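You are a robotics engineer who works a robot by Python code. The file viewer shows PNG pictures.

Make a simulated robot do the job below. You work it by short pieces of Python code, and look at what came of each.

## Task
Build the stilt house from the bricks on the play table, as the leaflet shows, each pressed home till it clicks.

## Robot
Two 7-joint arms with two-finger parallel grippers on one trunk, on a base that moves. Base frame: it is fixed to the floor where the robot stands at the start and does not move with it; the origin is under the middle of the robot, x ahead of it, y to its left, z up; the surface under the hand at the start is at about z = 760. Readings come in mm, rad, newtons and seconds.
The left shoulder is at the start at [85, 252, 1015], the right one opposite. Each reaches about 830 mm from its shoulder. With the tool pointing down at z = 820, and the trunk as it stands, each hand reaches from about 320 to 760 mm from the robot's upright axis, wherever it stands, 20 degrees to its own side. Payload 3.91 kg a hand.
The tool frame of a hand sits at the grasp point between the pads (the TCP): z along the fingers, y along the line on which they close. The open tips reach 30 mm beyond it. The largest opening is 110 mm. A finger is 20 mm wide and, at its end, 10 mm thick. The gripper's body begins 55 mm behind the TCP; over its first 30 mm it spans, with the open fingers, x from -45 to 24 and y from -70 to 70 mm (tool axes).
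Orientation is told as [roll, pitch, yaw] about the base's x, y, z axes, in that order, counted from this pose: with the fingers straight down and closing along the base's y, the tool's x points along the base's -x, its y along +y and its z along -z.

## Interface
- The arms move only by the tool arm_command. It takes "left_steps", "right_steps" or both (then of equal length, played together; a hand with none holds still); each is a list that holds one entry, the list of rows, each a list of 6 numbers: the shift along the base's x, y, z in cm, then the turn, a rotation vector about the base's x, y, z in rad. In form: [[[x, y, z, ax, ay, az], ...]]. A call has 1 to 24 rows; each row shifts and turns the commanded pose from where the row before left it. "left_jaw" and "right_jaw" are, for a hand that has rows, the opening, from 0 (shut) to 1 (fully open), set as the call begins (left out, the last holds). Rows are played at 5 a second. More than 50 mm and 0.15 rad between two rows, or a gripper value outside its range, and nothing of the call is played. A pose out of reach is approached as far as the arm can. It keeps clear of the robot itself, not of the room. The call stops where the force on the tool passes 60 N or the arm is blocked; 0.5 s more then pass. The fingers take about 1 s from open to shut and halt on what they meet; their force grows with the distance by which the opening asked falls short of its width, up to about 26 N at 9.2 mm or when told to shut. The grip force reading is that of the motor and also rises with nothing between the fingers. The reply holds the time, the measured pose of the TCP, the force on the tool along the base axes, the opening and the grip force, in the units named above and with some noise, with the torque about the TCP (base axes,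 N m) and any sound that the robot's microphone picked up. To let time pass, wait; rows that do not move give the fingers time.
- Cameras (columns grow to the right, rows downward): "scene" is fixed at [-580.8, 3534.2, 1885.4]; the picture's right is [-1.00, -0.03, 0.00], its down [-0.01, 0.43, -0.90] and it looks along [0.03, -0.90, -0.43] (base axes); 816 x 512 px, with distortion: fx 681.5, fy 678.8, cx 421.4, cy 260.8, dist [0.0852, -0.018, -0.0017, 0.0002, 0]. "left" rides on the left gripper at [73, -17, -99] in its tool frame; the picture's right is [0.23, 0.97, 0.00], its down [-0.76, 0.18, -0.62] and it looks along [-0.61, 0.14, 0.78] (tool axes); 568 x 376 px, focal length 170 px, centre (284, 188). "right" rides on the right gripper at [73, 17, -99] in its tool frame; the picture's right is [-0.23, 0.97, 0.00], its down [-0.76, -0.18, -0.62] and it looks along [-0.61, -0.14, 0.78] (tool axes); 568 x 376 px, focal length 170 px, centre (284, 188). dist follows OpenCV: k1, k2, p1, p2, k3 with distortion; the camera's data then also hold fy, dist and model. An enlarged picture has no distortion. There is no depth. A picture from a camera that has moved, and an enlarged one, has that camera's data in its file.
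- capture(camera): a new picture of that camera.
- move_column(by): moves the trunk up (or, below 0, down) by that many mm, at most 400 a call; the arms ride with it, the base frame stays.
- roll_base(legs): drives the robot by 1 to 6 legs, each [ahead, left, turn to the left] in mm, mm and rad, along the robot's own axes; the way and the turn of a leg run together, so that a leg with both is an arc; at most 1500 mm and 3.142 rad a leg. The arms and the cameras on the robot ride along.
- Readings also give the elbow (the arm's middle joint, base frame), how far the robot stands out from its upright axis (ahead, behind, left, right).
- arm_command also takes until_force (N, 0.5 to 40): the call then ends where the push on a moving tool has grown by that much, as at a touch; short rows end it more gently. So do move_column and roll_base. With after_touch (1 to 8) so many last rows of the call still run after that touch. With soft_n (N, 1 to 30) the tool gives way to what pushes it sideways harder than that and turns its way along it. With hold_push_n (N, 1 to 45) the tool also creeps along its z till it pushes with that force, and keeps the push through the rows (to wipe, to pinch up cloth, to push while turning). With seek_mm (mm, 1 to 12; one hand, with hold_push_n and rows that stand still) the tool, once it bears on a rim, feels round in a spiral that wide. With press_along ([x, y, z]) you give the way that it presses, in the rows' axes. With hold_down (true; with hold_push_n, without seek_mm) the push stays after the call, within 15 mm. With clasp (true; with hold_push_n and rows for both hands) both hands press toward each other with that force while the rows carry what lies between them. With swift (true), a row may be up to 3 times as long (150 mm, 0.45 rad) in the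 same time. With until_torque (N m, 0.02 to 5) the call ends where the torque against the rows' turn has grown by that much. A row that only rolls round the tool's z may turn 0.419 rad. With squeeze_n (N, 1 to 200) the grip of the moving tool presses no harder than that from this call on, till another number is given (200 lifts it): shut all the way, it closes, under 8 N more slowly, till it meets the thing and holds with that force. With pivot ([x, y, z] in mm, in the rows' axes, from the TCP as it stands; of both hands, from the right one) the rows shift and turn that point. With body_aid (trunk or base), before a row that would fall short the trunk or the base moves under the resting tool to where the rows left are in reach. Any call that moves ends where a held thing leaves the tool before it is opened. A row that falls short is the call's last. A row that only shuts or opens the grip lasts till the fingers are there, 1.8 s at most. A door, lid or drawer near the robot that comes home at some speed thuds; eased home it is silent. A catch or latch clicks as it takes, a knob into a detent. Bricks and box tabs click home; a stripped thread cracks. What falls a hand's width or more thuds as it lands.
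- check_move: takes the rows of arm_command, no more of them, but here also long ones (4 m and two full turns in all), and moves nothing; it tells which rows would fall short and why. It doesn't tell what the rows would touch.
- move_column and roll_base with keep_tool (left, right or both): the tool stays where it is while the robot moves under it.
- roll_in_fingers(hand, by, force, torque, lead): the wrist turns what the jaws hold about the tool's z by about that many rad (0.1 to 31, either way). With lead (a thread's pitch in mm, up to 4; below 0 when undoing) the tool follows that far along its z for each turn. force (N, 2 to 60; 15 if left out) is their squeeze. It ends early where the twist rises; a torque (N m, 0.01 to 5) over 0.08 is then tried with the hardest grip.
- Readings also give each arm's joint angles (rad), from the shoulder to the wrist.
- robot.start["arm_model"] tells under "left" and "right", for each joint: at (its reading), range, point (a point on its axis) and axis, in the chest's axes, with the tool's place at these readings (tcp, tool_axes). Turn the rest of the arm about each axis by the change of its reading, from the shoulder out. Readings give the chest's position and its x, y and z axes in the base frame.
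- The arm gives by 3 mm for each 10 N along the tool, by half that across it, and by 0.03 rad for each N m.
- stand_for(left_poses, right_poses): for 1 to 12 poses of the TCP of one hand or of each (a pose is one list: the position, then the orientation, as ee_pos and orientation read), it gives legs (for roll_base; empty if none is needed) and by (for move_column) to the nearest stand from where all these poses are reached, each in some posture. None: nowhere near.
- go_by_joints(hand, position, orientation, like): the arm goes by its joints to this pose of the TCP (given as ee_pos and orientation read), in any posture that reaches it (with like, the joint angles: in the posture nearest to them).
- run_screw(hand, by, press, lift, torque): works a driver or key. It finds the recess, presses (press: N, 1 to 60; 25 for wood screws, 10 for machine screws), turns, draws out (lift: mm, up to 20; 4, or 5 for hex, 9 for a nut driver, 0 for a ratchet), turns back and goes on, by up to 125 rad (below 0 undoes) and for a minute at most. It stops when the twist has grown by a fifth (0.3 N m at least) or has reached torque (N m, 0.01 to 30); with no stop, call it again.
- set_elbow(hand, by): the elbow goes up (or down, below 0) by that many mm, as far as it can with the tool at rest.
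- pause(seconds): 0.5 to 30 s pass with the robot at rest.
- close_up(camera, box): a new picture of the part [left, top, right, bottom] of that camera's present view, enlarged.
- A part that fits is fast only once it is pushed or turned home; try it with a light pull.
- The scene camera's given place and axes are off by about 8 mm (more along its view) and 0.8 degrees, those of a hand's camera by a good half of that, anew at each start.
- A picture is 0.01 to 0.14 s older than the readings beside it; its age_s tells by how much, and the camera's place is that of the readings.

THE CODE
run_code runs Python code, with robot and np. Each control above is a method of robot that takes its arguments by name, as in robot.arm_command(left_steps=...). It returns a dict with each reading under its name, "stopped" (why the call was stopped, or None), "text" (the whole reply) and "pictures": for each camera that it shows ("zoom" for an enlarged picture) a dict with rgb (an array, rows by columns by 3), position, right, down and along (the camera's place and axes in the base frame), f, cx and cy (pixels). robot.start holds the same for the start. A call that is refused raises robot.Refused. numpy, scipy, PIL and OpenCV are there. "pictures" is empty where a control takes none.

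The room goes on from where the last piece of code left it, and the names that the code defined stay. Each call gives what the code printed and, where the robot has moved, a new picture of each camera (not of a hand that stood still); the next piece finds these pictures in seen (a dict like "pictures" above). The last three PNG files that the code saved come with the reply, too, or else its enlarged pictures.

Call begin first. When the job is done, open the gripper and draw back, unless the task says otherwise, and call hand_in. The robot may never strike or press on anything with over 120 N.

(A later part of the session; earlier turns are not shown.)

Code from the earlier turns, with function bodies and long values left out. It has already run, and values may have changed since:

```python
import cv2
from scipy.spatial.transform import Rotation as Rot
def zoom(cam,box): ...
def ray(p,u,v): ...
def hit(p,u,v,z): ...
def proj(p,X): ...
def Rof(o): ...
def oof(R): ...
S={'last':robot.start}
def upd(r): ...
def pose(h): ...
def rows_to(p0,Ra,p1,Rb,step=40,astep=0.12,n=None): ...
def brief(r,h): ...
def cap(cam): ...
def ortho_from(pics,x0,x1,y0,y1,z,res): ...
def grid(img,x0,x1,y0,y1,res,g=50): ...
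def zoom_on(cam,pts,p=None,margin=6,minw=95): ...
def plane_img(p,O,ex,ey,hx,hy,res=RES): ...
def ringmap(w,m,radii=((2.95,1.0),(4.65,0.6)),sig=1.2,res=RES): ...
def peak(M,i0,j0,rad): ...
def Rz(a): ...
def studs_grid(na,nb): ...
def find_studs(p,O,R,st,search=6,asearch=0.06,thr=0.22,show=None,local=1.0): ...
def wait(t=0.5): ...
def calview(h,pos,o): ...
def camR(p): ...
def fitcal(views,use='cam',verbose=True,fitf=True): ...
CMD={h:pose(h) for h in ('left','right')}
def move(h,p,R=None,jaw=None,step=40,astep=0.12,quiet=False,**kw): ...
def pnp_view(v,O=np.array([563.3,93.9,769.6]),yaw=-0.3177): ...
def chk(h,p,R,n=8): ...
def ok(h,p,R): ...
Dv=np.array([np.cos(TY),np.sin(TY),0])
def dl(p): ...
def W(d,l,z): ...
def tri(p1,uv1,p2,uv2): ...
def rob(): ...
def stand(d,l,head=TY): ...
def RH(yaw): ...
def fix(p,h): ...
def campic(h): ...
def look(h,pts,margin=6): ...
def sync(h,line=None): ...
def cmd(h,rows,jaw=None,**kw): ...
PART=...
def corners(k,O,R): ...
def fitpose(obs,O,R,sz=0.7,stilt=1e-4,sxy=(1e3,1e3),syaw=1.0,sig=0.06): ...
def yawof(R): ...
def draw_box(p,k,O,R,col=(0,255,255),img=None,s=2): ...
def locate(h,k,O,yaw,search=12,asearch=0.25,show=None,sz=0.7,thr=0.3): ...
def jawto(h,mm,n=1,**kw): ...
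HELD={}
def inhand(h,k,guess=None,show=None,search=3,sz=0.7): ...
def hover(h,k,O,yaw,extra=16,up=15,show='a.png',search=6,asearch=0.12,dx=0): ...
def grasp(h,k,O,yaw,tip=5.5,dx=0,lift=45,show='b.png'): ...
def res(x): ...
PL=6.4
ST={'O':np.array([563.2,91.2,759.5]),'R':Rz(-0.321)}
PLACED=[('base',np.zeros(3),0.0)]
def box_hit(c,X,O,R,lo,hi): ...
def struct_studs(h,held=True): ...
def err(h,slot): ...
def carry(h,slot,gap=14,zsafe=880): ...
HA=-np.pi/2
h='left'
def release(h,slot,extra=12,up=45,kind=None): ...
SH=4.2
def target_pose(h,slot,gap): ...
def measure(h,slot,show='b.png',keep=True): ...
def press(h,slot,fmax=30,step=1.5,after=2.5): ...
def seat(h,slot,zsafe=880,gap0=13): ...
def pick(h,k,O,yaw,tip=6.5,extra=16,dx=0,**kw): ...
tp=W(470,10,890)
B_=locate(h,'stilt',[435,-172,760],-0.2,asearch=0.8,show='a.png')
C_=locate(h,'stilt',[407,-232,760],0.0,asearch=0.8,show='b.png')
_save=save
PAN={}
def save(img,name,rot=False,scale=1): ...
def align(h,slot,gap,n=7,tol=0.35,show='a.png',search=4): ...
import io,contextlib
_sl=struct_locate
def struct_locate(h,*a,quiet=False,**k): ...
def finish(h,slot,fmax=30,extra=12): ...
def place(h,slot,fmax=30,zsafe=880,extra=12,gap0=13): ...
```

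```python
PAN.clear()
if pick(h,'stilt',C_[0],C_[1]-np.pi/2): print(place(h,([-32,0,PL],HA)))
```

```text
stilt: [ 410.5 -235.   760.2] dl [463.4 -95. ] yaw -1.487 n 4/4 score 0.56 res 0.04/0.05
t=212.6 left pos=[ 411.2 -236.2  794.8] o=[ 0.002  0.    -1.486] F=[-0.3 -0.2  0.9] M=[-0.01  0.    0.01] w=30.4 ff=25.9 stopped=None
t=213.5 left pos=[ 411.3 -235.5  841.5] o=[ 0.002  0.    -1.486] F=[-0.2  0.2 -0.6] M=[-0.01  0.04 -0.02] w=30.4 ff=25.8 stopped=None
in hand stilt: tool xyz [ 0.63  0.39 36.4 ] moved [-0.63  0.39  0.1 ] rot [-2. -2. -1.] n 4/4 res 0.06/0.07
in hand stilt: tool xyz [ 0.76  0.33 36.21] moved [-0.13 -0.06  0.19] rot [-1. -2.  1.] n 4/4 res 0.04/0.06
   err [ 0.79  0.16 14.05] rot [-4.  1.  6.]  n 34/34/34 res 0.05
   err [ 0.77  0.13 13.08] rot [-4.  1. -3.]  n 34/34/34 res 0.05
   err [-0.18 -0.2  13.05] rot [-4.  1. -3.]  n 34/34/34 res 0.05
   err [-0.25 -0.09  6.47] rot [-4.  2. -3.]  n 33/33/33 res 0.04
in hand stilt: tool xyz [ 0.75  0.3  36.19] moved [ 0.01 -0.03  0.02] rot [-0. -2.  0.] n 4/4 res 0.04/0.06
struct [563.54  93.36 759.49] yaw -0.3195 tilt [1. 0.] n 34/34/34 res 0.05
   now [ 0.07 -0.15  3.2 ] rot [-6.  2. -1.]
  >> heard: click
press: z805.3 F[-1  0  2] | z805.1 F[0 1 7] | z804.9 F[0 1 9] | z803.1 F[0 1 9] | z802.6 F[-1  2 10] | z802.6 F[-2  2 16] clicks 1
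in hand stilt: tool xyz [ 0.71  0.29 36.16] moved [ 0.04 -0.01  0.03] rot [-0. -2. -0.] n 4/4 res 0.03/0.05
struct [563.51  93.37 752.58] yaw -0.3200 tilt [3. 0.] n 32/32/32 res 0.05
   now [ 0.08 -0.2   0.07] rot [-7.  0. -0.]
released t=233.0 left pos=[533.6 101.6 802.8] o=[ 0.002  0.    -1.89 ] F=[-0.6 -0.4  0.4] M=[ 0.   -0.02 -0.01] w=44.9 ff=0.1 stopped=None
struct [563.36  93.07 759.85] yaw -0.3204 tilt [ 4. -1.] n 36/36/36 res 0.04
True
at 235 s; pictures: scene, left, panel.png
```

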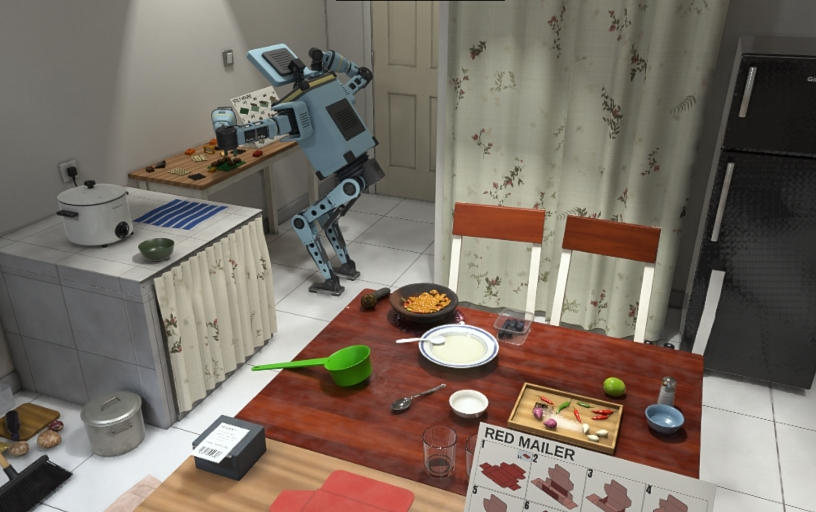

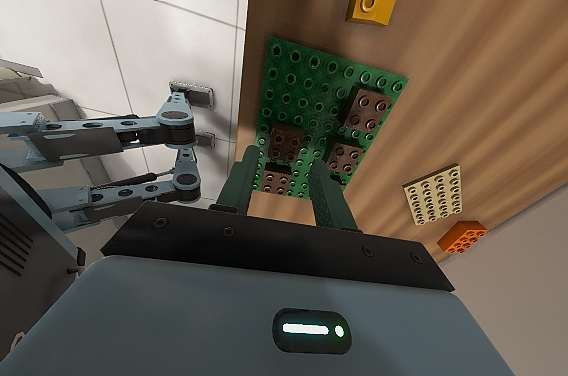

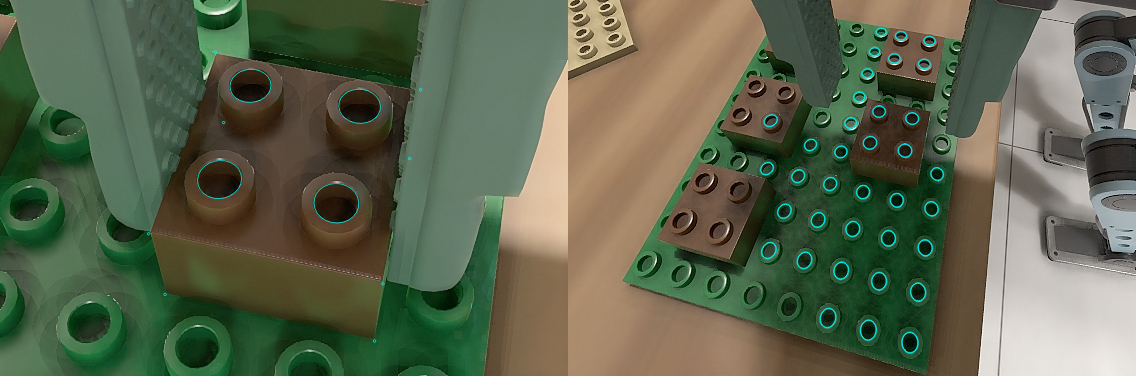

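```python
PAN.clear()
move(h,W(520,170,910),RH(-0.6),jaw=1,quiet=True)
stand(130,190)
tp=W(690,430,900)
if ok(h,tp,RH(-0.5)): move(h,tp,RH(-0.5)); wait()
F_=locate(h,'stilt',[895,228,760],0.75,asearch=0.8,show='a.png')
S1_=locate(h,'slope',[892,135,760],0.3,search=16,asearch=0.4,show='b.png')
T2_=locate(h,'tan',[757,228,760],1.12,search=7,asearch=0.2)
```

```text
stand [135.1 186.8] -0.318 stopped None L [592.9 392.7 909. ] R [ 397.4 -209.8 1051.7]
t=242.2 left pos=[789.5 192.7 899.9] o=[-0.005  0.003 -0.503] F=[-0.2 -1.3  0.5] M=[ 0.01 -0.03  0.  ] w=109.6 ff=0.2 stopped=None
stilt: [911.3 225.2 760.3] dl [795.3 498.6] yaw 0.832 n 4/4 score 0.61 res 0.01/0.03
slope: [890.8 140.5 760.2] dl [802.3 411.7] yaw 0.261 n 4/4 score 0.52 res 0.02/0.03
tan: [761.3 229.1 760.1] dl [651.7 455.5] yaw 1.114 n 24/24 score 0.62 res 0.02/0.07
at 243 s; pictures: scene, right, left, panel.png
```

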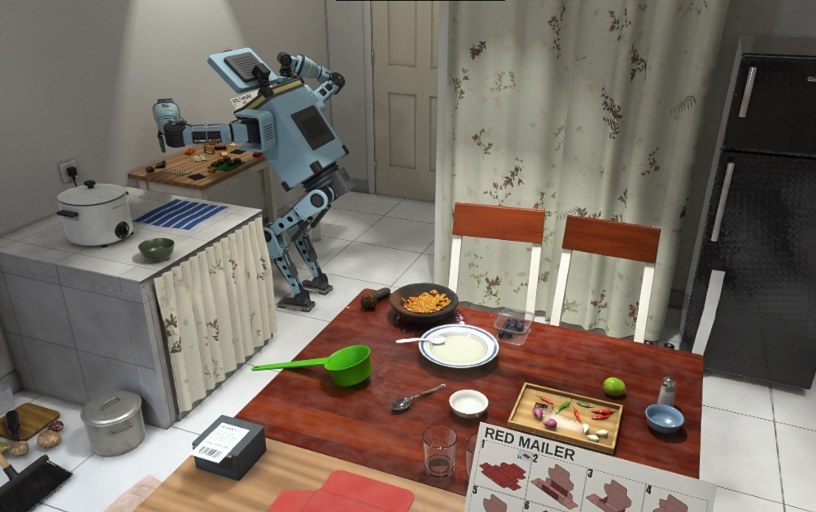

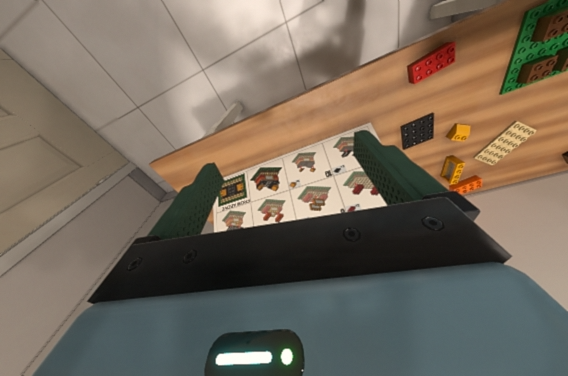

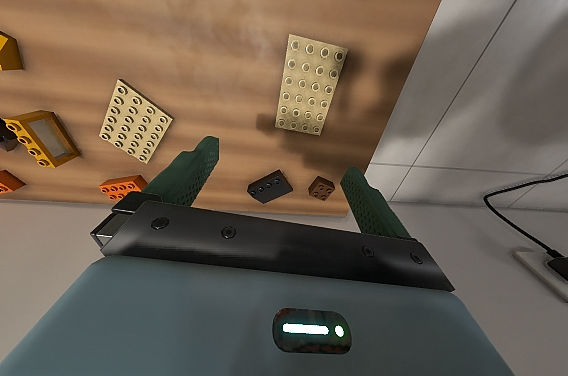

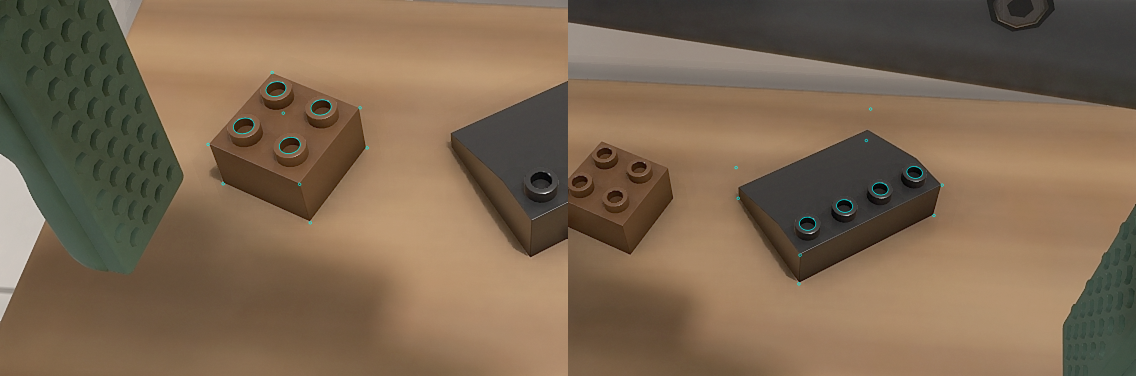

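```python
PAN.clear()
p=fix(zoom('left',[320,150,500,269]),h); _save(p['rgb'],'w.png',False,1.5)
pc=campic(h)
for uv,z in [((450,207),0),((400,205),0),((345,217),760),((100,205),760)]: print(uv,dl(hit(pc,*uv,z)))
print(chk(h,[911.3,225.2,796],RH(0.832-np.pi/2)))
```

```text
(450, 207) [1542.4 1840.     0. ]
(400, 205) [1539.5 1417.4    0. ]
(345, 217) [875.7 565.1 760. ]
(100, 205) [864.1  78.3 760. ]
every row is in reach
at 243 s; pictures: scene, w.png
```

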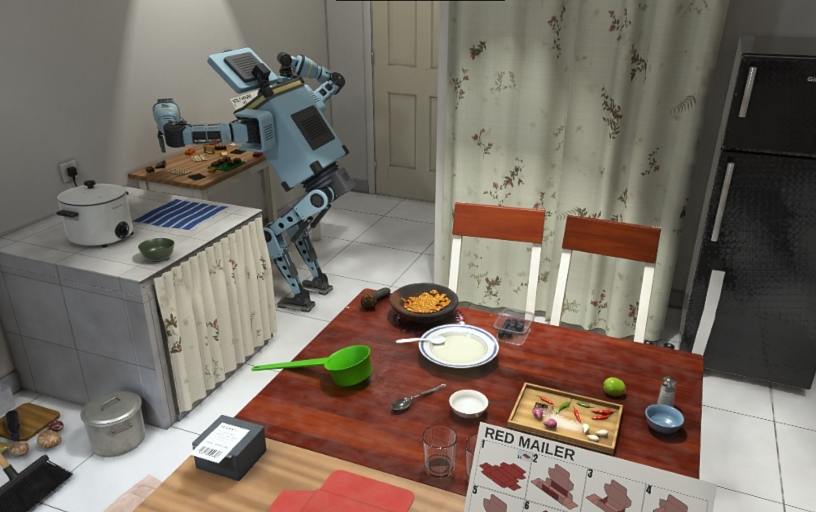

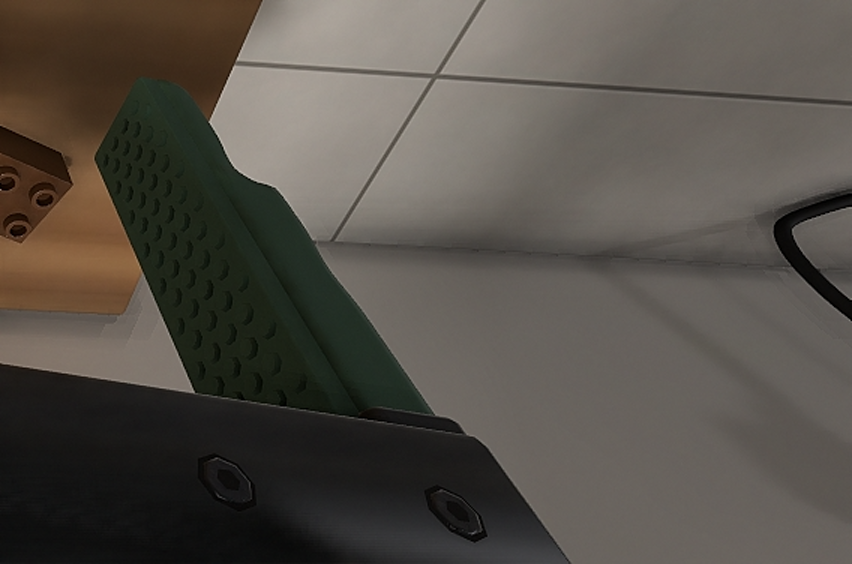

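```python
PAN.clear()
yw=F_[1]-np.pi/2
move(h,np.r_[F_[0][:2],875]-35*Dv,RH(yw),jaw=48/110,quiet=True)
r=move(h,np.r_[F_[0][:2],875]+4*Dv,step=4,until_force=4)
if not r['stopped'] and pick(h,'stilt',F_[0],yw):
    t,R=CMD[h]; move(h,t-60*Dv+[0,0,35],quiet=True)
    print(place(h,([-32,48,PL],HA)))
```

```text
t=246.3 left pos=[915.  223.4 874.5] o=[-0.004 -0.001 -0.738] F=[-0.2  0.2  0.2] M=[ 0.02  0.   -0.01] w=47.3 ff=0.0 stopped=None
stilt: [911.4 225.5 759.6] dl [795.3 498.9] yaw -0.740 n 4/4 score 0.60 res 0.04/0.06
t=251.5 left pos=[911.4 225.3 796.3] o=[-0.002 -0.003 -0.738] F=[0.7 0.5 0. ] M=[-0.03  0.02  0.03] w=30.6 ff=25.6 stopped=None
t=252.6 left pos=[912.4 224.8 842. ] o=[-0.002 -0.003 -0.738] F=[ 0.8  0.8 -0.1] M=[ 0.02 -0.01  0.01] w=30.6 ff=25.8 stopped=None
in hand stilt: tool xyz [ 0.01  0.37 36.6 ] moved [-0.01  0.37 -0.1 ] rot [ 0. -2. -4.] n 4/4 res 0.05/0.08
in hand stilt: tool xyz [-0.13  0.37 36.63] moved [ 0.13  0.   -0.03] rot [-0. -1.  2.] n 4/4 res 0.02/0.03
   err [-2.23 -0.68 13.37] rot [-6. -2.  5.]  n 15/15/15 res 0.05
   err [-0.32  0.01 13.38] rot [-6. -2. -4.]  n 15/15/15 res 0.05
   err [0.11 0.09 7.4 ] rot [-5. -1. -4.]  n 15/15/15 res 0.07
in hand stilt: tool xyz [-0.16  0.39 36.65] moved [ 0.03  0.02 -0.02] rot [ 0. -1. -0.] n 4/4 res 0.02/0.02
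struct [565.62  93.33 759.63] yaw -0.3228 tilt [ 2. -2.] n 14/14/14 res 0.05
   now [ 0.12 -0.51  2.78] rot [-6. -2. -1.]
  >> heard: click
press: z805.6 F[0 1 2] | z805.4 F[0 1 8] | z805.1 F[-1  2 10] | z802.6 F[ 1  3 10] | z802.2 F[ 1  3 14] | z802.2 F[ 0  3 19] clicks 1
in hand stilt: tool xyz [-0.17  0.4  36.66] moved [ 0.01  0.01 -0.01] rot [ 0. -1.  0.] n 4/4 res 0.02/0.02
struct [565.62  93.35 752.6 ] yaw -0.3223 tilt [ 2. -4.] n 13/13/13 res 0.05
   now [ 0.16 -0.52 -0.29] rot [-8. -3. -1.]
released t=272.3 left pos=[549.7 149.7 801.1] o=[-0.003 -0.002 -1.896] F=[ 0.2 -0.1  0. ] M=[ 0.    0.02 -0.03] w=43.7 ff=0.1 stopped=None
struct [565.92  93.15 759.38] yaw -0.3208 tilt [ 1. -4.] n 30/30/30 res 0.06
True
at 274 s; pictures: scene, left, panel.png
```

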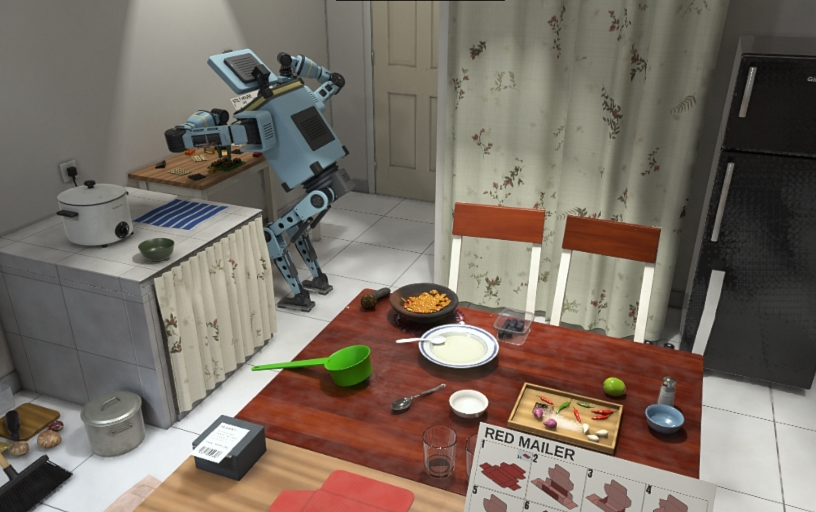

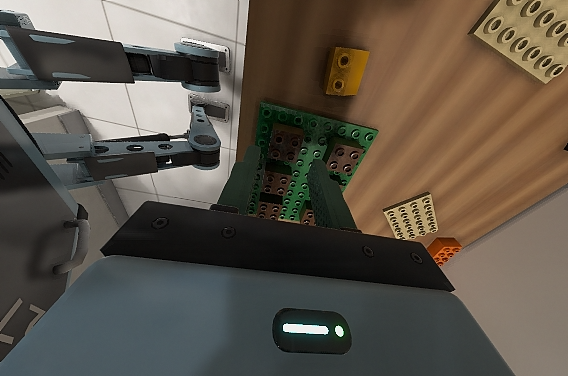

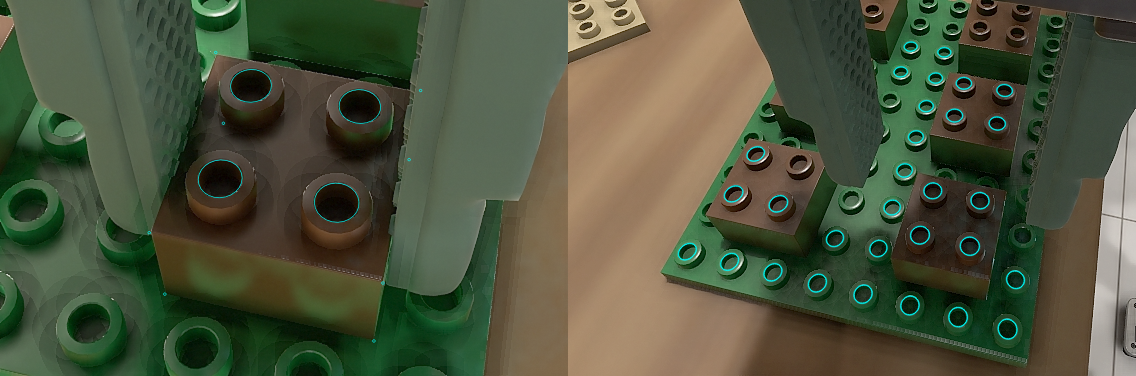

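```python
def grasp_flat(h,k,O,yaw,dx=0,lift=45,show='b.png',back=0.6):
    z=CMD[h][0][2]; g=O+Rz(yaw)@[dx,0,0]
    move(h,[g[0],g[1],z],RH(yaw),quiet=True)
    r=move(h,[g[0],g[1],O[2]+33],step=8,until_force=4,quiet=True)
    if r['stopped']: print('touched on the way down'); return False
    r=cmd(h,[[0,0,-0.05,0,0,0]]*16,until_force=2); print('table',brief(r,h))
    if not r['stopped']: return False
    cmd(h,[[0,0,back/10,0,0,0]]); wait()
    A=locate(h,k,O,yaw,search=3,asearch=0.03,sz=2)
    if A: O,yaw=A
    t,R=CMD[h]; print('tips over bottom',round(t[2]-30-O[2],2))
    r=jawto(h,0); r=wait(0.5); print(brief(r,h))
    HELD[h]=(k,R.T@(O-t),R.T@Rz(yaw))
    r=move(h,t+[0,0,lift],step=10); wait()
    inhand(h,k,show=show)
    return True
PAN.clear()
t,R=CMD[h]; move(h,[t[0],t[1],880],quiet=True)
A=hover(h,'tan',T2_[0],T2_[1]-np.pi,up=25)
if A: grasp_flat(h,'tan',*A)
```

```text
tan: [761.4 228.2 758.8] dl [652.  454.6] yaw -2.031 n 24/24 score 0.60 res 0.03/0.08
table t=282.2 left pos=[760.1 228.4 790.2] o=[-0.003  0.    -2.033] F=[ 0.4  0.5 -0.1] M=[-0.07 -0.03  0.01] w=109.7 ff=0.0 stopped=stopped in row 7 (left hand): the force on the tool changed by as much as was asked; the commanded pose now lies on the row's line, as far along as the tool got
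tan: [762.2 228.5 760.2] dl [652.7 455.2] yaw -2.026 n 24/24 score 0.62 res 0.04/0.06
tips over bottom 0.63
t=284.4 left pos=[760.2 228.3 790.2] o=[-0.003  0.    -2.033] F=[ 0.4  0.1 -0.4] M=[0.   0.01 0.02] w=94.9 ff=26.0 stopped=None
t=285.8 left pos=[759.6 228.7 835.4] o=[-0.003  0.    -2.033] F=[ 1.4 -0.7 -0.2] M=[0.   0.03 0.04] w=94.9 ff=25.9 stopped=None
in hand tan: tool xyz [ 0.67  0.3  30.66] moved [-0.   -0.36 -0.03] rot [ 1. -4. -1.] n 24/24 res 0.03/0.08
at 286 s; pictures: scene, left, panel.png
```

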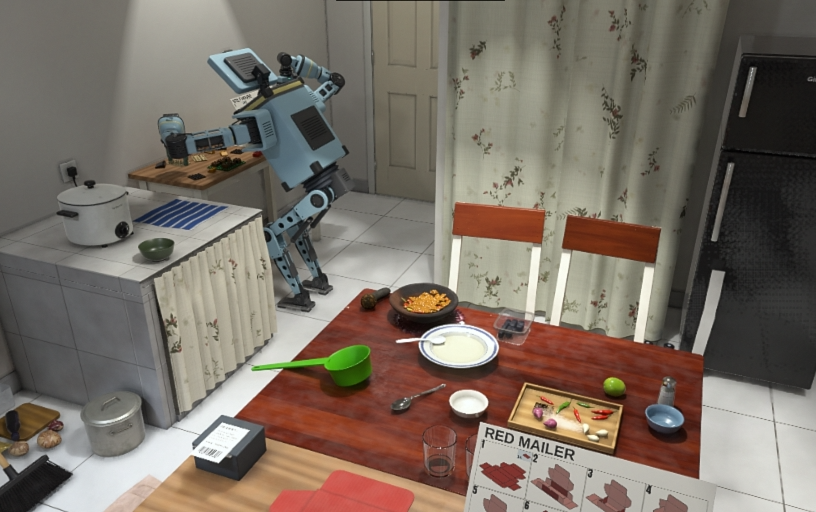

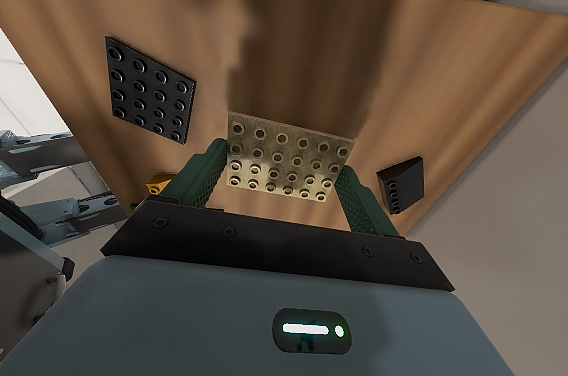

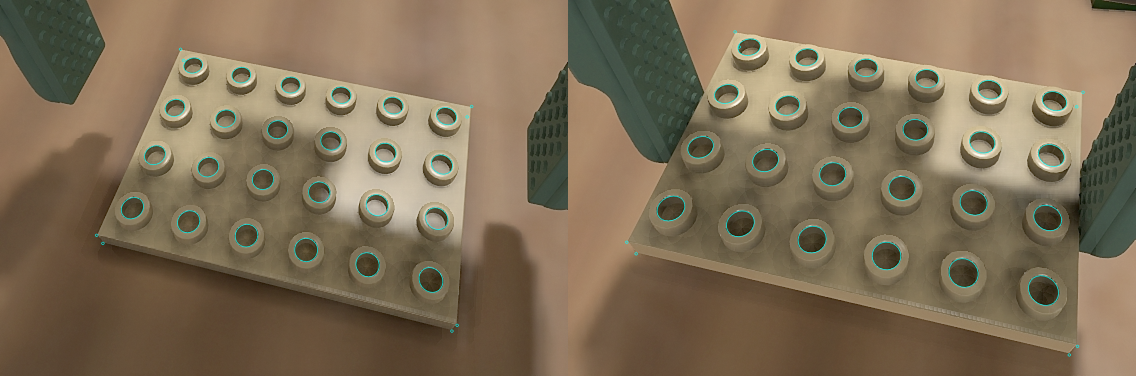

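```python
PAN.clear()
slot=([0,-32,PL+19.2],HA)
print(place(h,slot,fmax=42,extra=14))
```

```text
in hand tan: tool xyz [ 0.63  0.32 30.61] moved [0.04 0.03 0.05] rot [-1. -0. -1.] n 24/24 res 0.03/0.08
   err [ 0.97  0.18 12.38] rot [-3. -2. -2.]  n 30/30/30 res 0.06
   err [ 0.98  0.14 12.46] rot [-3. -2. -2.]  n 30/30/30 res 0.05
   err [-0.01 -0.24 12.42] rot [-3. -2. -2.]  n 30/30/30 res 0.06
   err [ 0.1  -0.33  7.66] rot [-3. -2. -2.]  n 29/29/29 res 0.05
in hand tan: tool xyz [ 0.62  0.32 30.65] moved [ 0.01 -0.   -0.03] rot [-0.  0.  0.] n 24/24 res 0.03/0.06
struct [564.95  93.26 759.09] yaw -0.3214 tilt [ 2. -2.] n 29/29/29 res 0.06
   now [ 0.02 -0.09  3.89] rot [-4. -2. -1.]
press: z819.7 F[ 0 -1  3] | z819.4 F[1 1 8] | z819.4 F[ 0  0 10] | z819.2 F[ 3  2 14] | z819.2 F[ 1  2 17] | z818.2 F[ 2  1 22] | z818.1 F[ 2  3 23] | z817.7 F[ 0  4 28] | z817.2 F[ 0  3 29] | z816.8 F[ 0  3 29] | z816.3 F[ 0  4 33] | z815.3 F[ 1  2 36] | z808.8 F[-1  0 26] | z808.7 F[ 0  1 29] | z808.3 F[ 0  2 27] | z806.1 F[-1  1 28] | z805.9 F[ 0  1 30] | z802.7 F[ 0  1 29] | z801.7 F[ 0  2 28] | z801.6 F[-1  2 33] clicks 0
inhand: too few studs
struct [565.43  94.17 747.58] yaw -0.3260 tilt [ 4. -8.] n 24/24/36 res 0.08
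   now [  0.01  -1.06 -14.42] rot [-9. -6.  3.]
NOT HOME
False
at 315 s; pictures: scene, left, panel.png, fail.png
```

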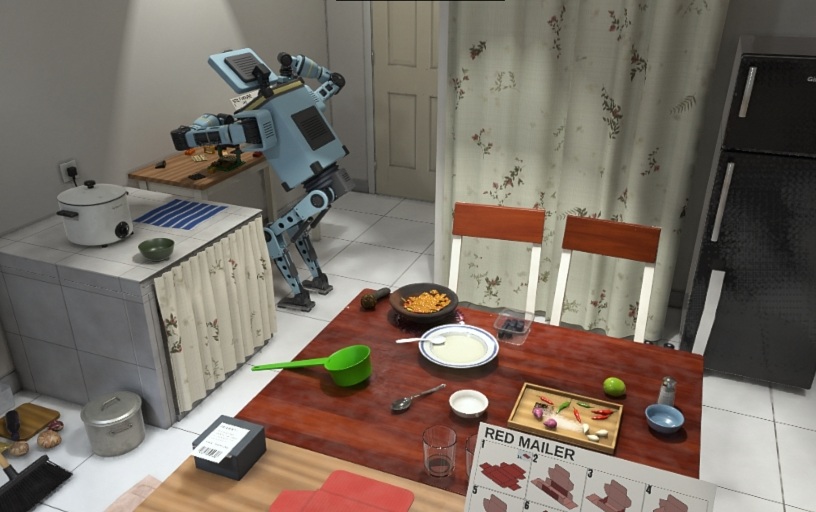

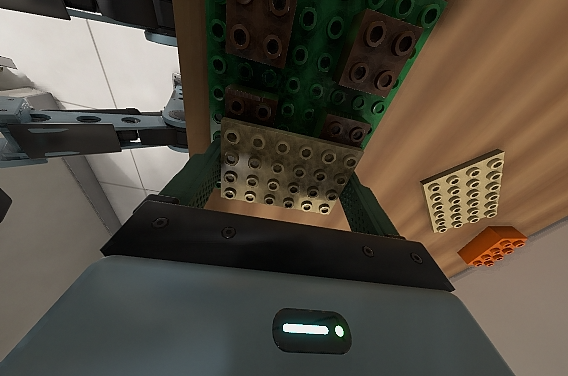

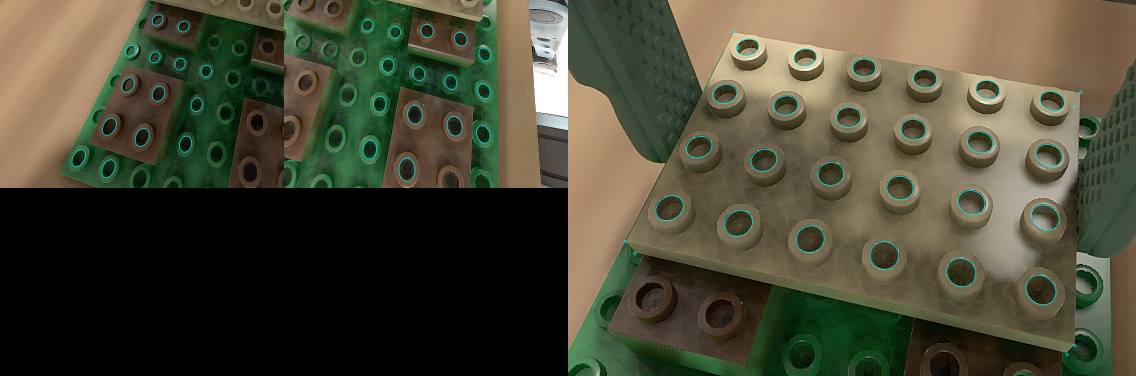

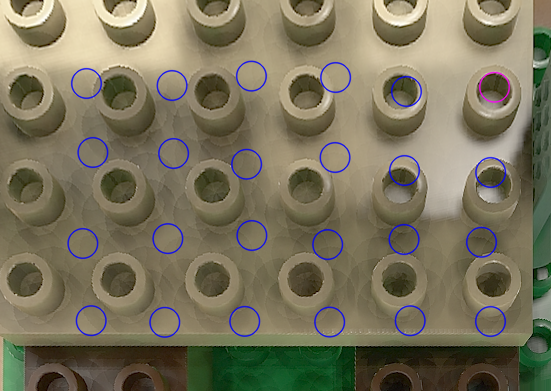

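```python
PAN.clear()
t,R=CMD[h]; dz=pose(h)[0][2]-t[2]; print(dz)
r=cmd(h,[[0,0,(dz-2)/30,0,0,0]]*3+[[0]*6]); print(brief(r,h))
r=jawto(h,110); r=wait(); print(brief(r,h))
t,R=CMD[h]; HELD[h]=None
move(h,[t[0],t[1],850],step=8); wait()
ST['O']=np.array([564.95,93.26,759.1]); ST['R']=Rz(-0.3214)
def check_part(h,k,slot,show='b.png',stilt=0.03,search=4,dz=1.0):
    """pose of a part that rests at slot, against the rest of the structure"""
    o=np.array(slot[0],float); a=slot[1]; top=PART[k]['size'][2]+SH; st=PART[k]['st']
    HELD[h]=(k,CMD[h][1].T@(ST['O']+ST['R']@o-CMD[h][0]),CMD[h][1].T@ST['R']@Rz(a))
    struct_locate(h,3,near=o,show='a.png'); HELD[h]=None
    O=ST['O']+ST['R']@(o+[0,0,dz]); R=ST['R']@Rz(a)
    p=look(h,corners(k,O,R),margin=8)
    for it in range(2):
        idx,P,Sc=find_studs(p,O+R[:,2]*top,R,st,search if it==0 else 1,0.03,thr=0.33)
        O,R,e=fitpose([(p,np.c_[st[idx],np.full(len(idx),top)],P)],O,R,sz=3,stilt=stilt,syaw=0.05)
    cz=(corners(k,O,R)[::2]-ST['O'])@ST['R']-o
    print(f'{k}: off {np.round(ST["R"].T@(O-ST["O"])-o,2)} rot {np.round(Rot.from_matrix(ST["R"].T@R@Rz(a).T).as_rotvec()*1e3)} corner gaps {np.round(cz[:,2],1)} n {len(idx)}/{len(st)} res {np.median(e):.2f}')
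    if show: save(draw_box(p,k,O,R),show,True)
    return ST['R'].T@(O-ST['O'])-o
check_part(h,'tan',slot)
```

```text
12.399999999999977
t=315.7 left pos=[554.3  61.1 801.7] o=[ 0.004 -0.003 -1.898] F=[ 1.  -1.5  6.4] M=[-0.11  0.14  0.1 ] w=95.1 ff=25.6 stopped=None
t=317.2 left pos=[554.5  61.3 801.8] o=[ 0.006 -0.003 -1.898] F=[0.1 0.6 1.1] M=[ 0.03  0.04 -0.03] w=109.9 ff=0.2 stopped=None
t=319.1 left pos=[554.3  62.3 848.1] o=[-0.001  0.    -1.896] F=[-0.6  0.1  0.1] M=[ 0.03  0.   -0.02] w=109.9 ff=0.1 stopped=None
struct [567.08  92.85 760.89] yaw -0.3224 tilt [ 1. -4.] n 33/33/33 res 0.05
tan: off [-0.03 -0.08  2.92] rot [-8.  0. -1.] corner gaps [2.7 2.6 3.2 3.2] n 24/24 res 0.02
at 320 s; pictures: scene, left, panel.png
```

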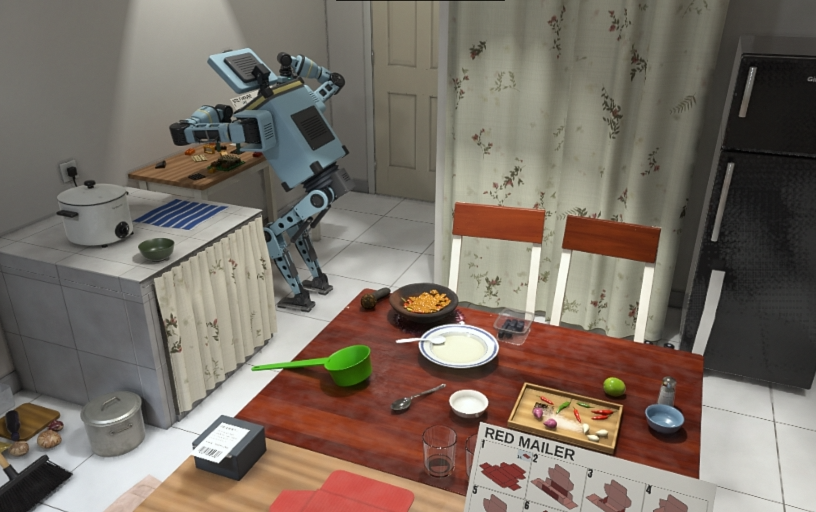

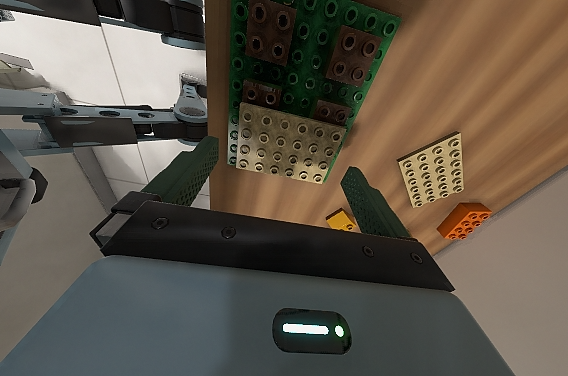

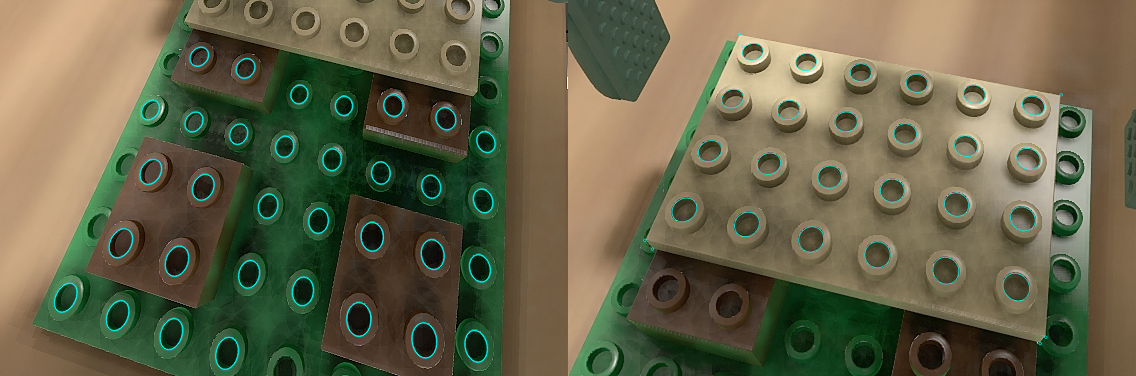

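```python
def thumb(h,xy,ztop,opening=38,a=HA,fmax=52,step=2.0,after=2.0,up=40,maxdepth=7):
    """press with the fingertips at xy (structure frame); ztop: stud-top height when home"""
    X=ST['O']+ST['R']@np.array([xy[0],xy[1],ztop+30]); R=RH(yawof(ST['R'])+a)
    t=CMD[h][0]
    move(h,[X[0],X[1],max(t[2],X[2]+14)],R,jaw=opening/110,quiet=True); wait(0.7)
    move(h,X+[0,0,8],quiet=True,step=6,until_force=4)
    r=cmd(h,[[0,0,-0.07,0,0,0]]*18,until_force=3); z0=r[h+'_ee_pos'][2]; print('touch at',round(z0-X[2],1),'over home; stopped',bool(r['stopped']))
    if not r['stopped']: move(h,X+[0,0,up]); return 0
    clicks=0; log=[]
    for i in range(25):
        F=S['last'][h+'_force']; s=step*(1.8 if F[2]<fmax*0.45 else 1)
        r=cmd(h,[[0,0,-s/20,0,0,0]]*2+[[0,0,0,0,0,0]]*2); F=r[h+'_force']
        log.append(f"{r[h+'_ee_pos'][2]-X[2]:.1f}:{np.round(F).astype(int)}")
        if 'click' in r['text'].lower(): clicks+=1; break
        if F[2]>fmax or r['stopped'] or np.hypot(F[0],F[1])>16 or z0-r[h+'_ee_pos'][2]>maxdepth: break
    if clicks and F[2]<fmax-3:
        r=cmd(h,[[0,0,-after/20,0,0,0]]*2+[[0,0,0,0,0,0]]*2); log.append(f"{r[h+'_ee_pos'][2]-X[2]:.1f}:{np.round(r[h+'_force']).astype(int)}")
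    print('thumb:',' '.join(log),'clicks',clicks,'stopped',r['stopped'])
    t=CMD[h][0]; move(h,[t[0],t[1],X[2]+6],step=5,quiet=True); move(h,[t[0],t[1],X[2]+up],step=20,quiet=True); wait()
    return clicks
PAN.clear()
c=thumb(h,(0,-33.5),32+SH,up=25)
jawto(h,110); wait()
check_part(h,'tan',slot,dz=0)
```

```text
touch at 1.5 over home; stopped True
  >> heard: click
thumb: 1.4:[-1  1  9] 1.4:[ 0  2 18] 1.4:[ 0  2 26] 1.3:[ 1  4 32] -0.7:[ 1  3 30] -0.7:[ 0  2 33] clicks 1 stopped None
struct [567.25  92.57 758.54] yaw -0.3220 tilt [ 1. -3.] n 32/32/32 res 0.06
tan: off [-0.01 -0.07  0.25] rot [-6. -1. -1.] corner gaps [0.  0.1 0.4 0.5] n 24/24 res 0.02
at 334 s; pictures: scene, left, panel.png
```

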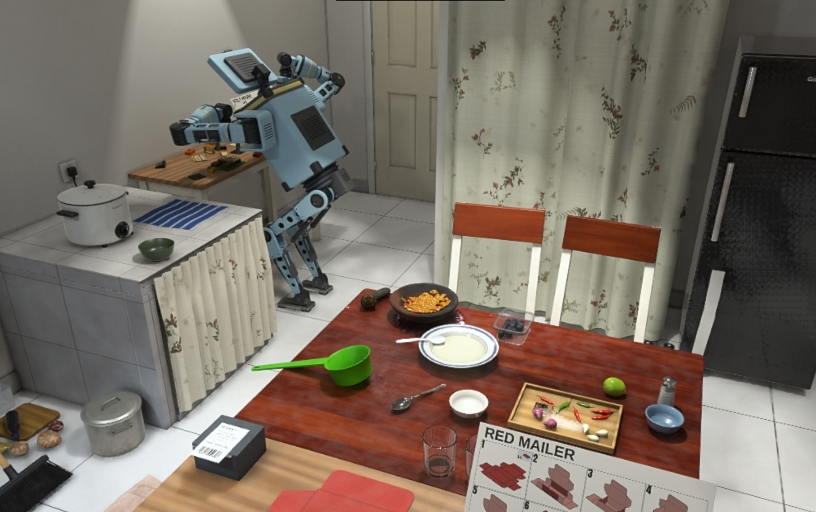

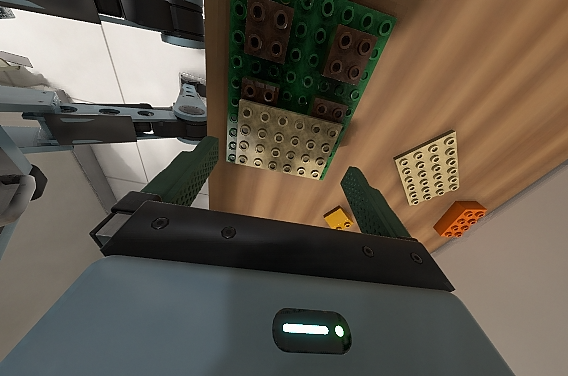

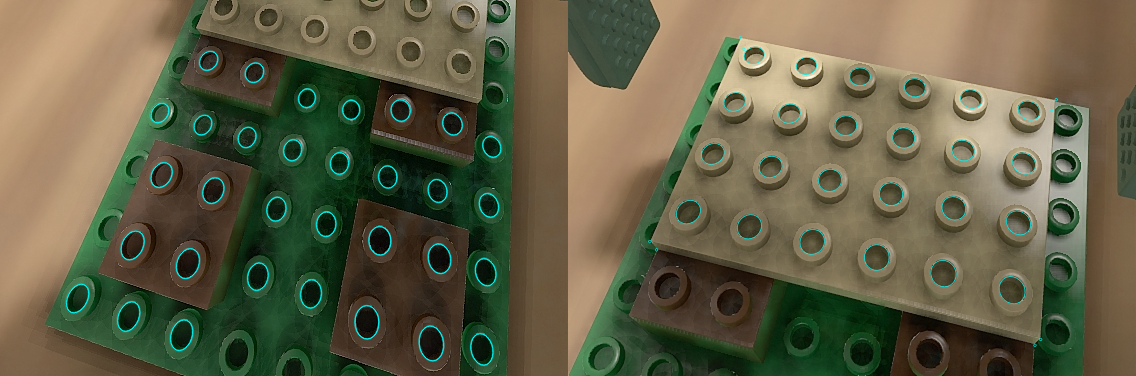

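```python
PLACED.append(('tan',np.array(slot[0],float),slot[1]))
def set_flat(h,slot,zsafe=880,bias=(0,0),f=12,gap0=15,extra=14):
    k=HELD[h][0]; s2=(np.array(slot[0],float)+[bias[0],bias[1],0],slot[1])
    if not carry(h,s2,gap0,zsafe): print('NO CARRY'); return False
    wait(); inhand(h,k)
    if not align(h,s2,gap0,n=7,tol=0.3,search=6): print('NOT ALIGNED 0'); return False
    t,R=CMD[h]; e,rv=err(h,slot)
    r=cmd(h,[[0,0,-(e[2]-7)/40,0,0,0]]*4+[[0,0,-0.05,0,0,0]]*18,until_force=3); wait()
    e,rv=measure(h,slot,keep=False)
    if not(np.hypot(*e[:2])<0.9 and e[2]<4.4): print('NOT SEATED'); return False
    return True
def let_flat(h,slot,f=12,extra=14,up=30):
    k=HELD[h][0]
    press(h,slot,fmax=f); e,rv=measure(h,slot)
    release(h,slot,extra,up=up); PLACED.pop()
    check_part(h,k,slot,dz=3)
PAN.clear()
move(h,W(620,280,900),RH(-2.3),quiet=True); wait()
T1_=locate(h,'tan',[738,-4,760],-2.635,search=7,asearch=0.15)
A=hover(h,'tan',*T1_,up=25)
slot=([0,32,PL+19.2],HA)
if A and grasp_flat(h,'tan',*A) and set_flat(h,slot,bias=(0,0.3)): let_flat(h,slot)
```

```text
tan: [741.5  -7.4 759.5] dl [706.7 224.6] yaw -2.626 n 22/24 score 0.60 res 0.02/0.05
tan: [741.1  -6.9 759.3] dl [706.1 225. ] yaw -2.627 n 24/24 score 0.60 res 0.05/0.10
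table t=342.6 left pos=[741.2  -7.3 789.2] o=[-0.002  0.005 -2.626] F=[ 0.1 -1.1  0.3] M=[0.01 0.   0.02] w=109.9 ff=0.1 stopped=stopped in row 10 (left hand): the force on the tool changed by as much as was asked; the commanded pose now lies on the row's line, as far along as the tool got
tan: [741.   -6.3 759.3] dl [705.9 225.4] yaw -2.628 n 24/24 score 0.59 res 0.07/0.12
tips over bottom 0.46
t=345.0 left pos=[740.   -6.6 790.7] o=[-0.002  0.005 -2.626] F=[-0.3 -0.1 -0.1] M=[-0.01 -0.02 -0.04] w=95.0 ff=25.7 stopped=None
t=346.4 left pos=[740.5  -7.2 837.1] o=[-0.002  0.005 -2.624] F=[-0.7  0.5  0.1] M=[ 0.01 -0.01 -0.01] w=95.0 ff=25.5 stopped=None
in hand tan: tool xyz [ 0.04  0.29 31.49] moved [ 0.08  0.78 -1.03] rot [-2. -6. -1.] n 24/24 res 0.04/0.09
in hand tan: tool xyz [-0.05  0.34 31.56] moved [ 0.09  0.05 -0.06] rot [-1. -1. -0.] n 24/24 res 0.02/0.08
   err [ 0.81 -0.12 14.75] rot [-10.  -0.  -5.]  n 14/14/14 res 0.04
   err [ 0.84 -0.13 14.69] rot [-10.  -1.   3.]  n 14/14/14 res 0.05
   err [-0.41  0.5  14.66] rot [-10.   1.   4.]  n 14/14/14 res 0.03
   err [-0.07 -0.54 15.59] rot [-11.  -1.   3.]  n 14/14/14 res 0.05
   err [-0.14  0.13 15.03] rot [-10.  -0.   3.]  n 14/14/14 res 0.04
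in hand tan: tool xyz [-0.06  0.33 31.55] moved [ 0.01 -0.01  0.01] rot [-1. -0. -0.] n 24/24 res 0.02/0.08
struct [566.99  93.21 759.5 ] yaw -0.3174 tilt [ 2. -2.] n 14/14/14 res 0.04
   now [ 0.04 -0.26  3.81] rot [-11.   1.   0.]
press: z820.1 F[1 0 2] | z820.0 F[0 1 6] | z819.5 F[0 1 9] | z819.4 F[-1  1 11] | z819.3 F[ 0  2 17] clicks 0
in hand tan: tool xyz [-0.07  0.33 31.55] moved [ 0.  0. -0.] rot [ 0.  1. -0.] n 24/24 res 0.03/0.08
struct [566.94  93.17 752.93] yaw -0.3173 tilt [ 4. -0.] n 14/14/14 res 0.04
   now [ 0.05 -0.29  2.95] rot [-8. -1. -0.]
released t=365.7 left pos=[574.9 123.3 818.5] o=[ 0.002  0.002 -1.887] F=[ 0.2 -0.3  0. ] M=[ 0.02 -0.01  0.  ] w=109.9 ff=0.1 stopped=None
struct [567.14  92.93 759.4 ] yaw -0.3174 tilt [ 4. -2.] n 26/26/26 res 0.04
tan: off [-0.01 -0.18  3.04] rot [-6. -1. -0.] corner gaps [2.8 2.9 3.2 3.3] n 24/24 res 0.02
at 368 s; pictures: scene, left, panel.png
```

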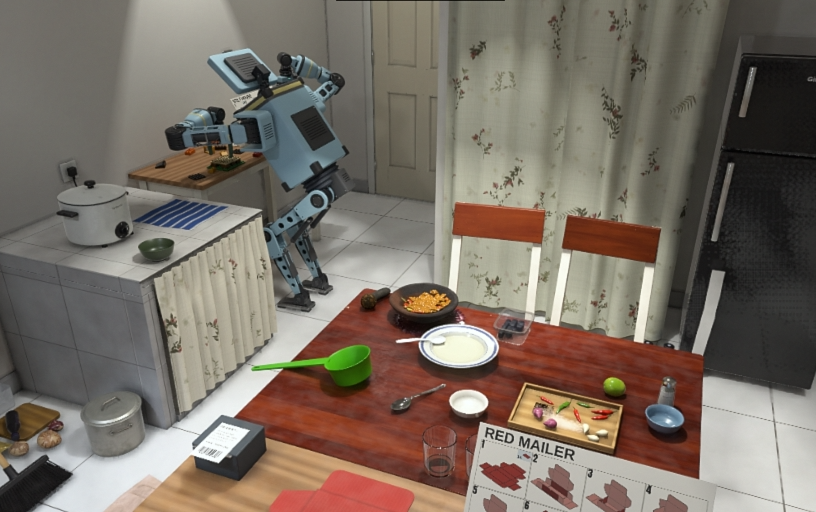

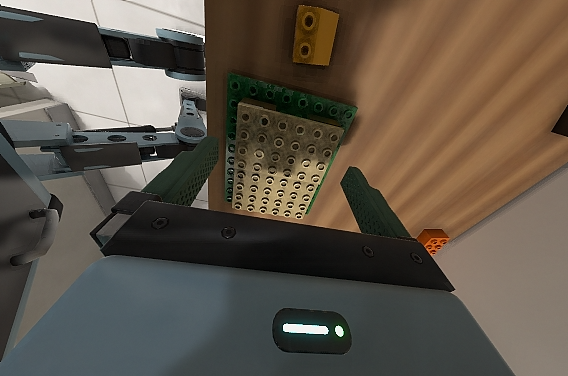

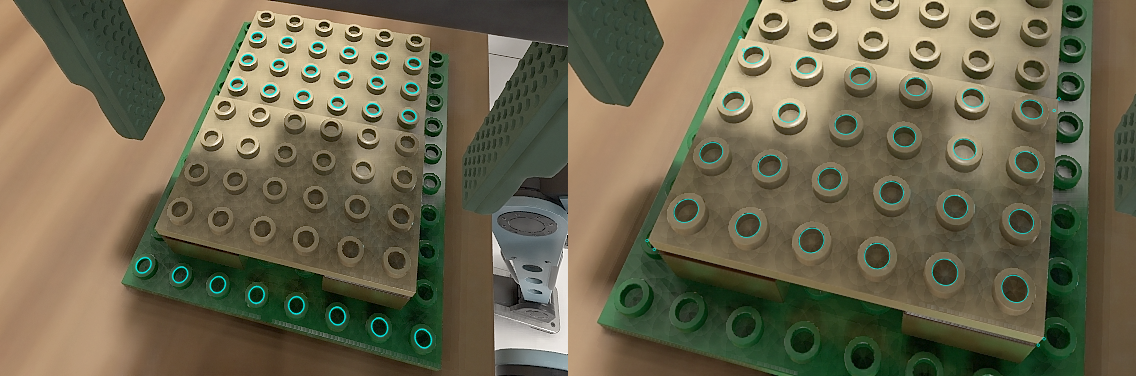

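```python
PAN.clear()
c=thumb(h,(0,33.5),32+SH,up=30)
jawto(h,110); wait()
e=check_part(h,'tan',slot,dz=0)
if c and e[2]<0.7: PLACED.append(('tan',np.array(slot[0],float),slot[1])); print('placed')
```

```text
touch at 3.7 over home; stopped True
  >> heard: click
thumb: 3.7:[ 0  2 11] 3.6:[ 0  3 18] 3.4:[ 0  4 28] 3.2:[-1  3 31] 2.4:[-1  5 34] 0.5:[-2  5 33] 0.2:[-3  5 38] 0.2:[-1  5 40] 0.2:[-1  5 46] 0.2:[ 0  6 54] clicks 1 stopped None
struct [567.31  91.99 759.73] yaw -0.3201 tilt [ 4. -3.] n 26/26/26 res 0.03
tan: off [ 0.04 -0.2  -0.01] rot [-3. -2. -0.] corner gaps [-0.2 -0.  -0.   0.2] n 24/24 res 0.02
placed
at 386 s; pictures: scene, left, panel.png
```

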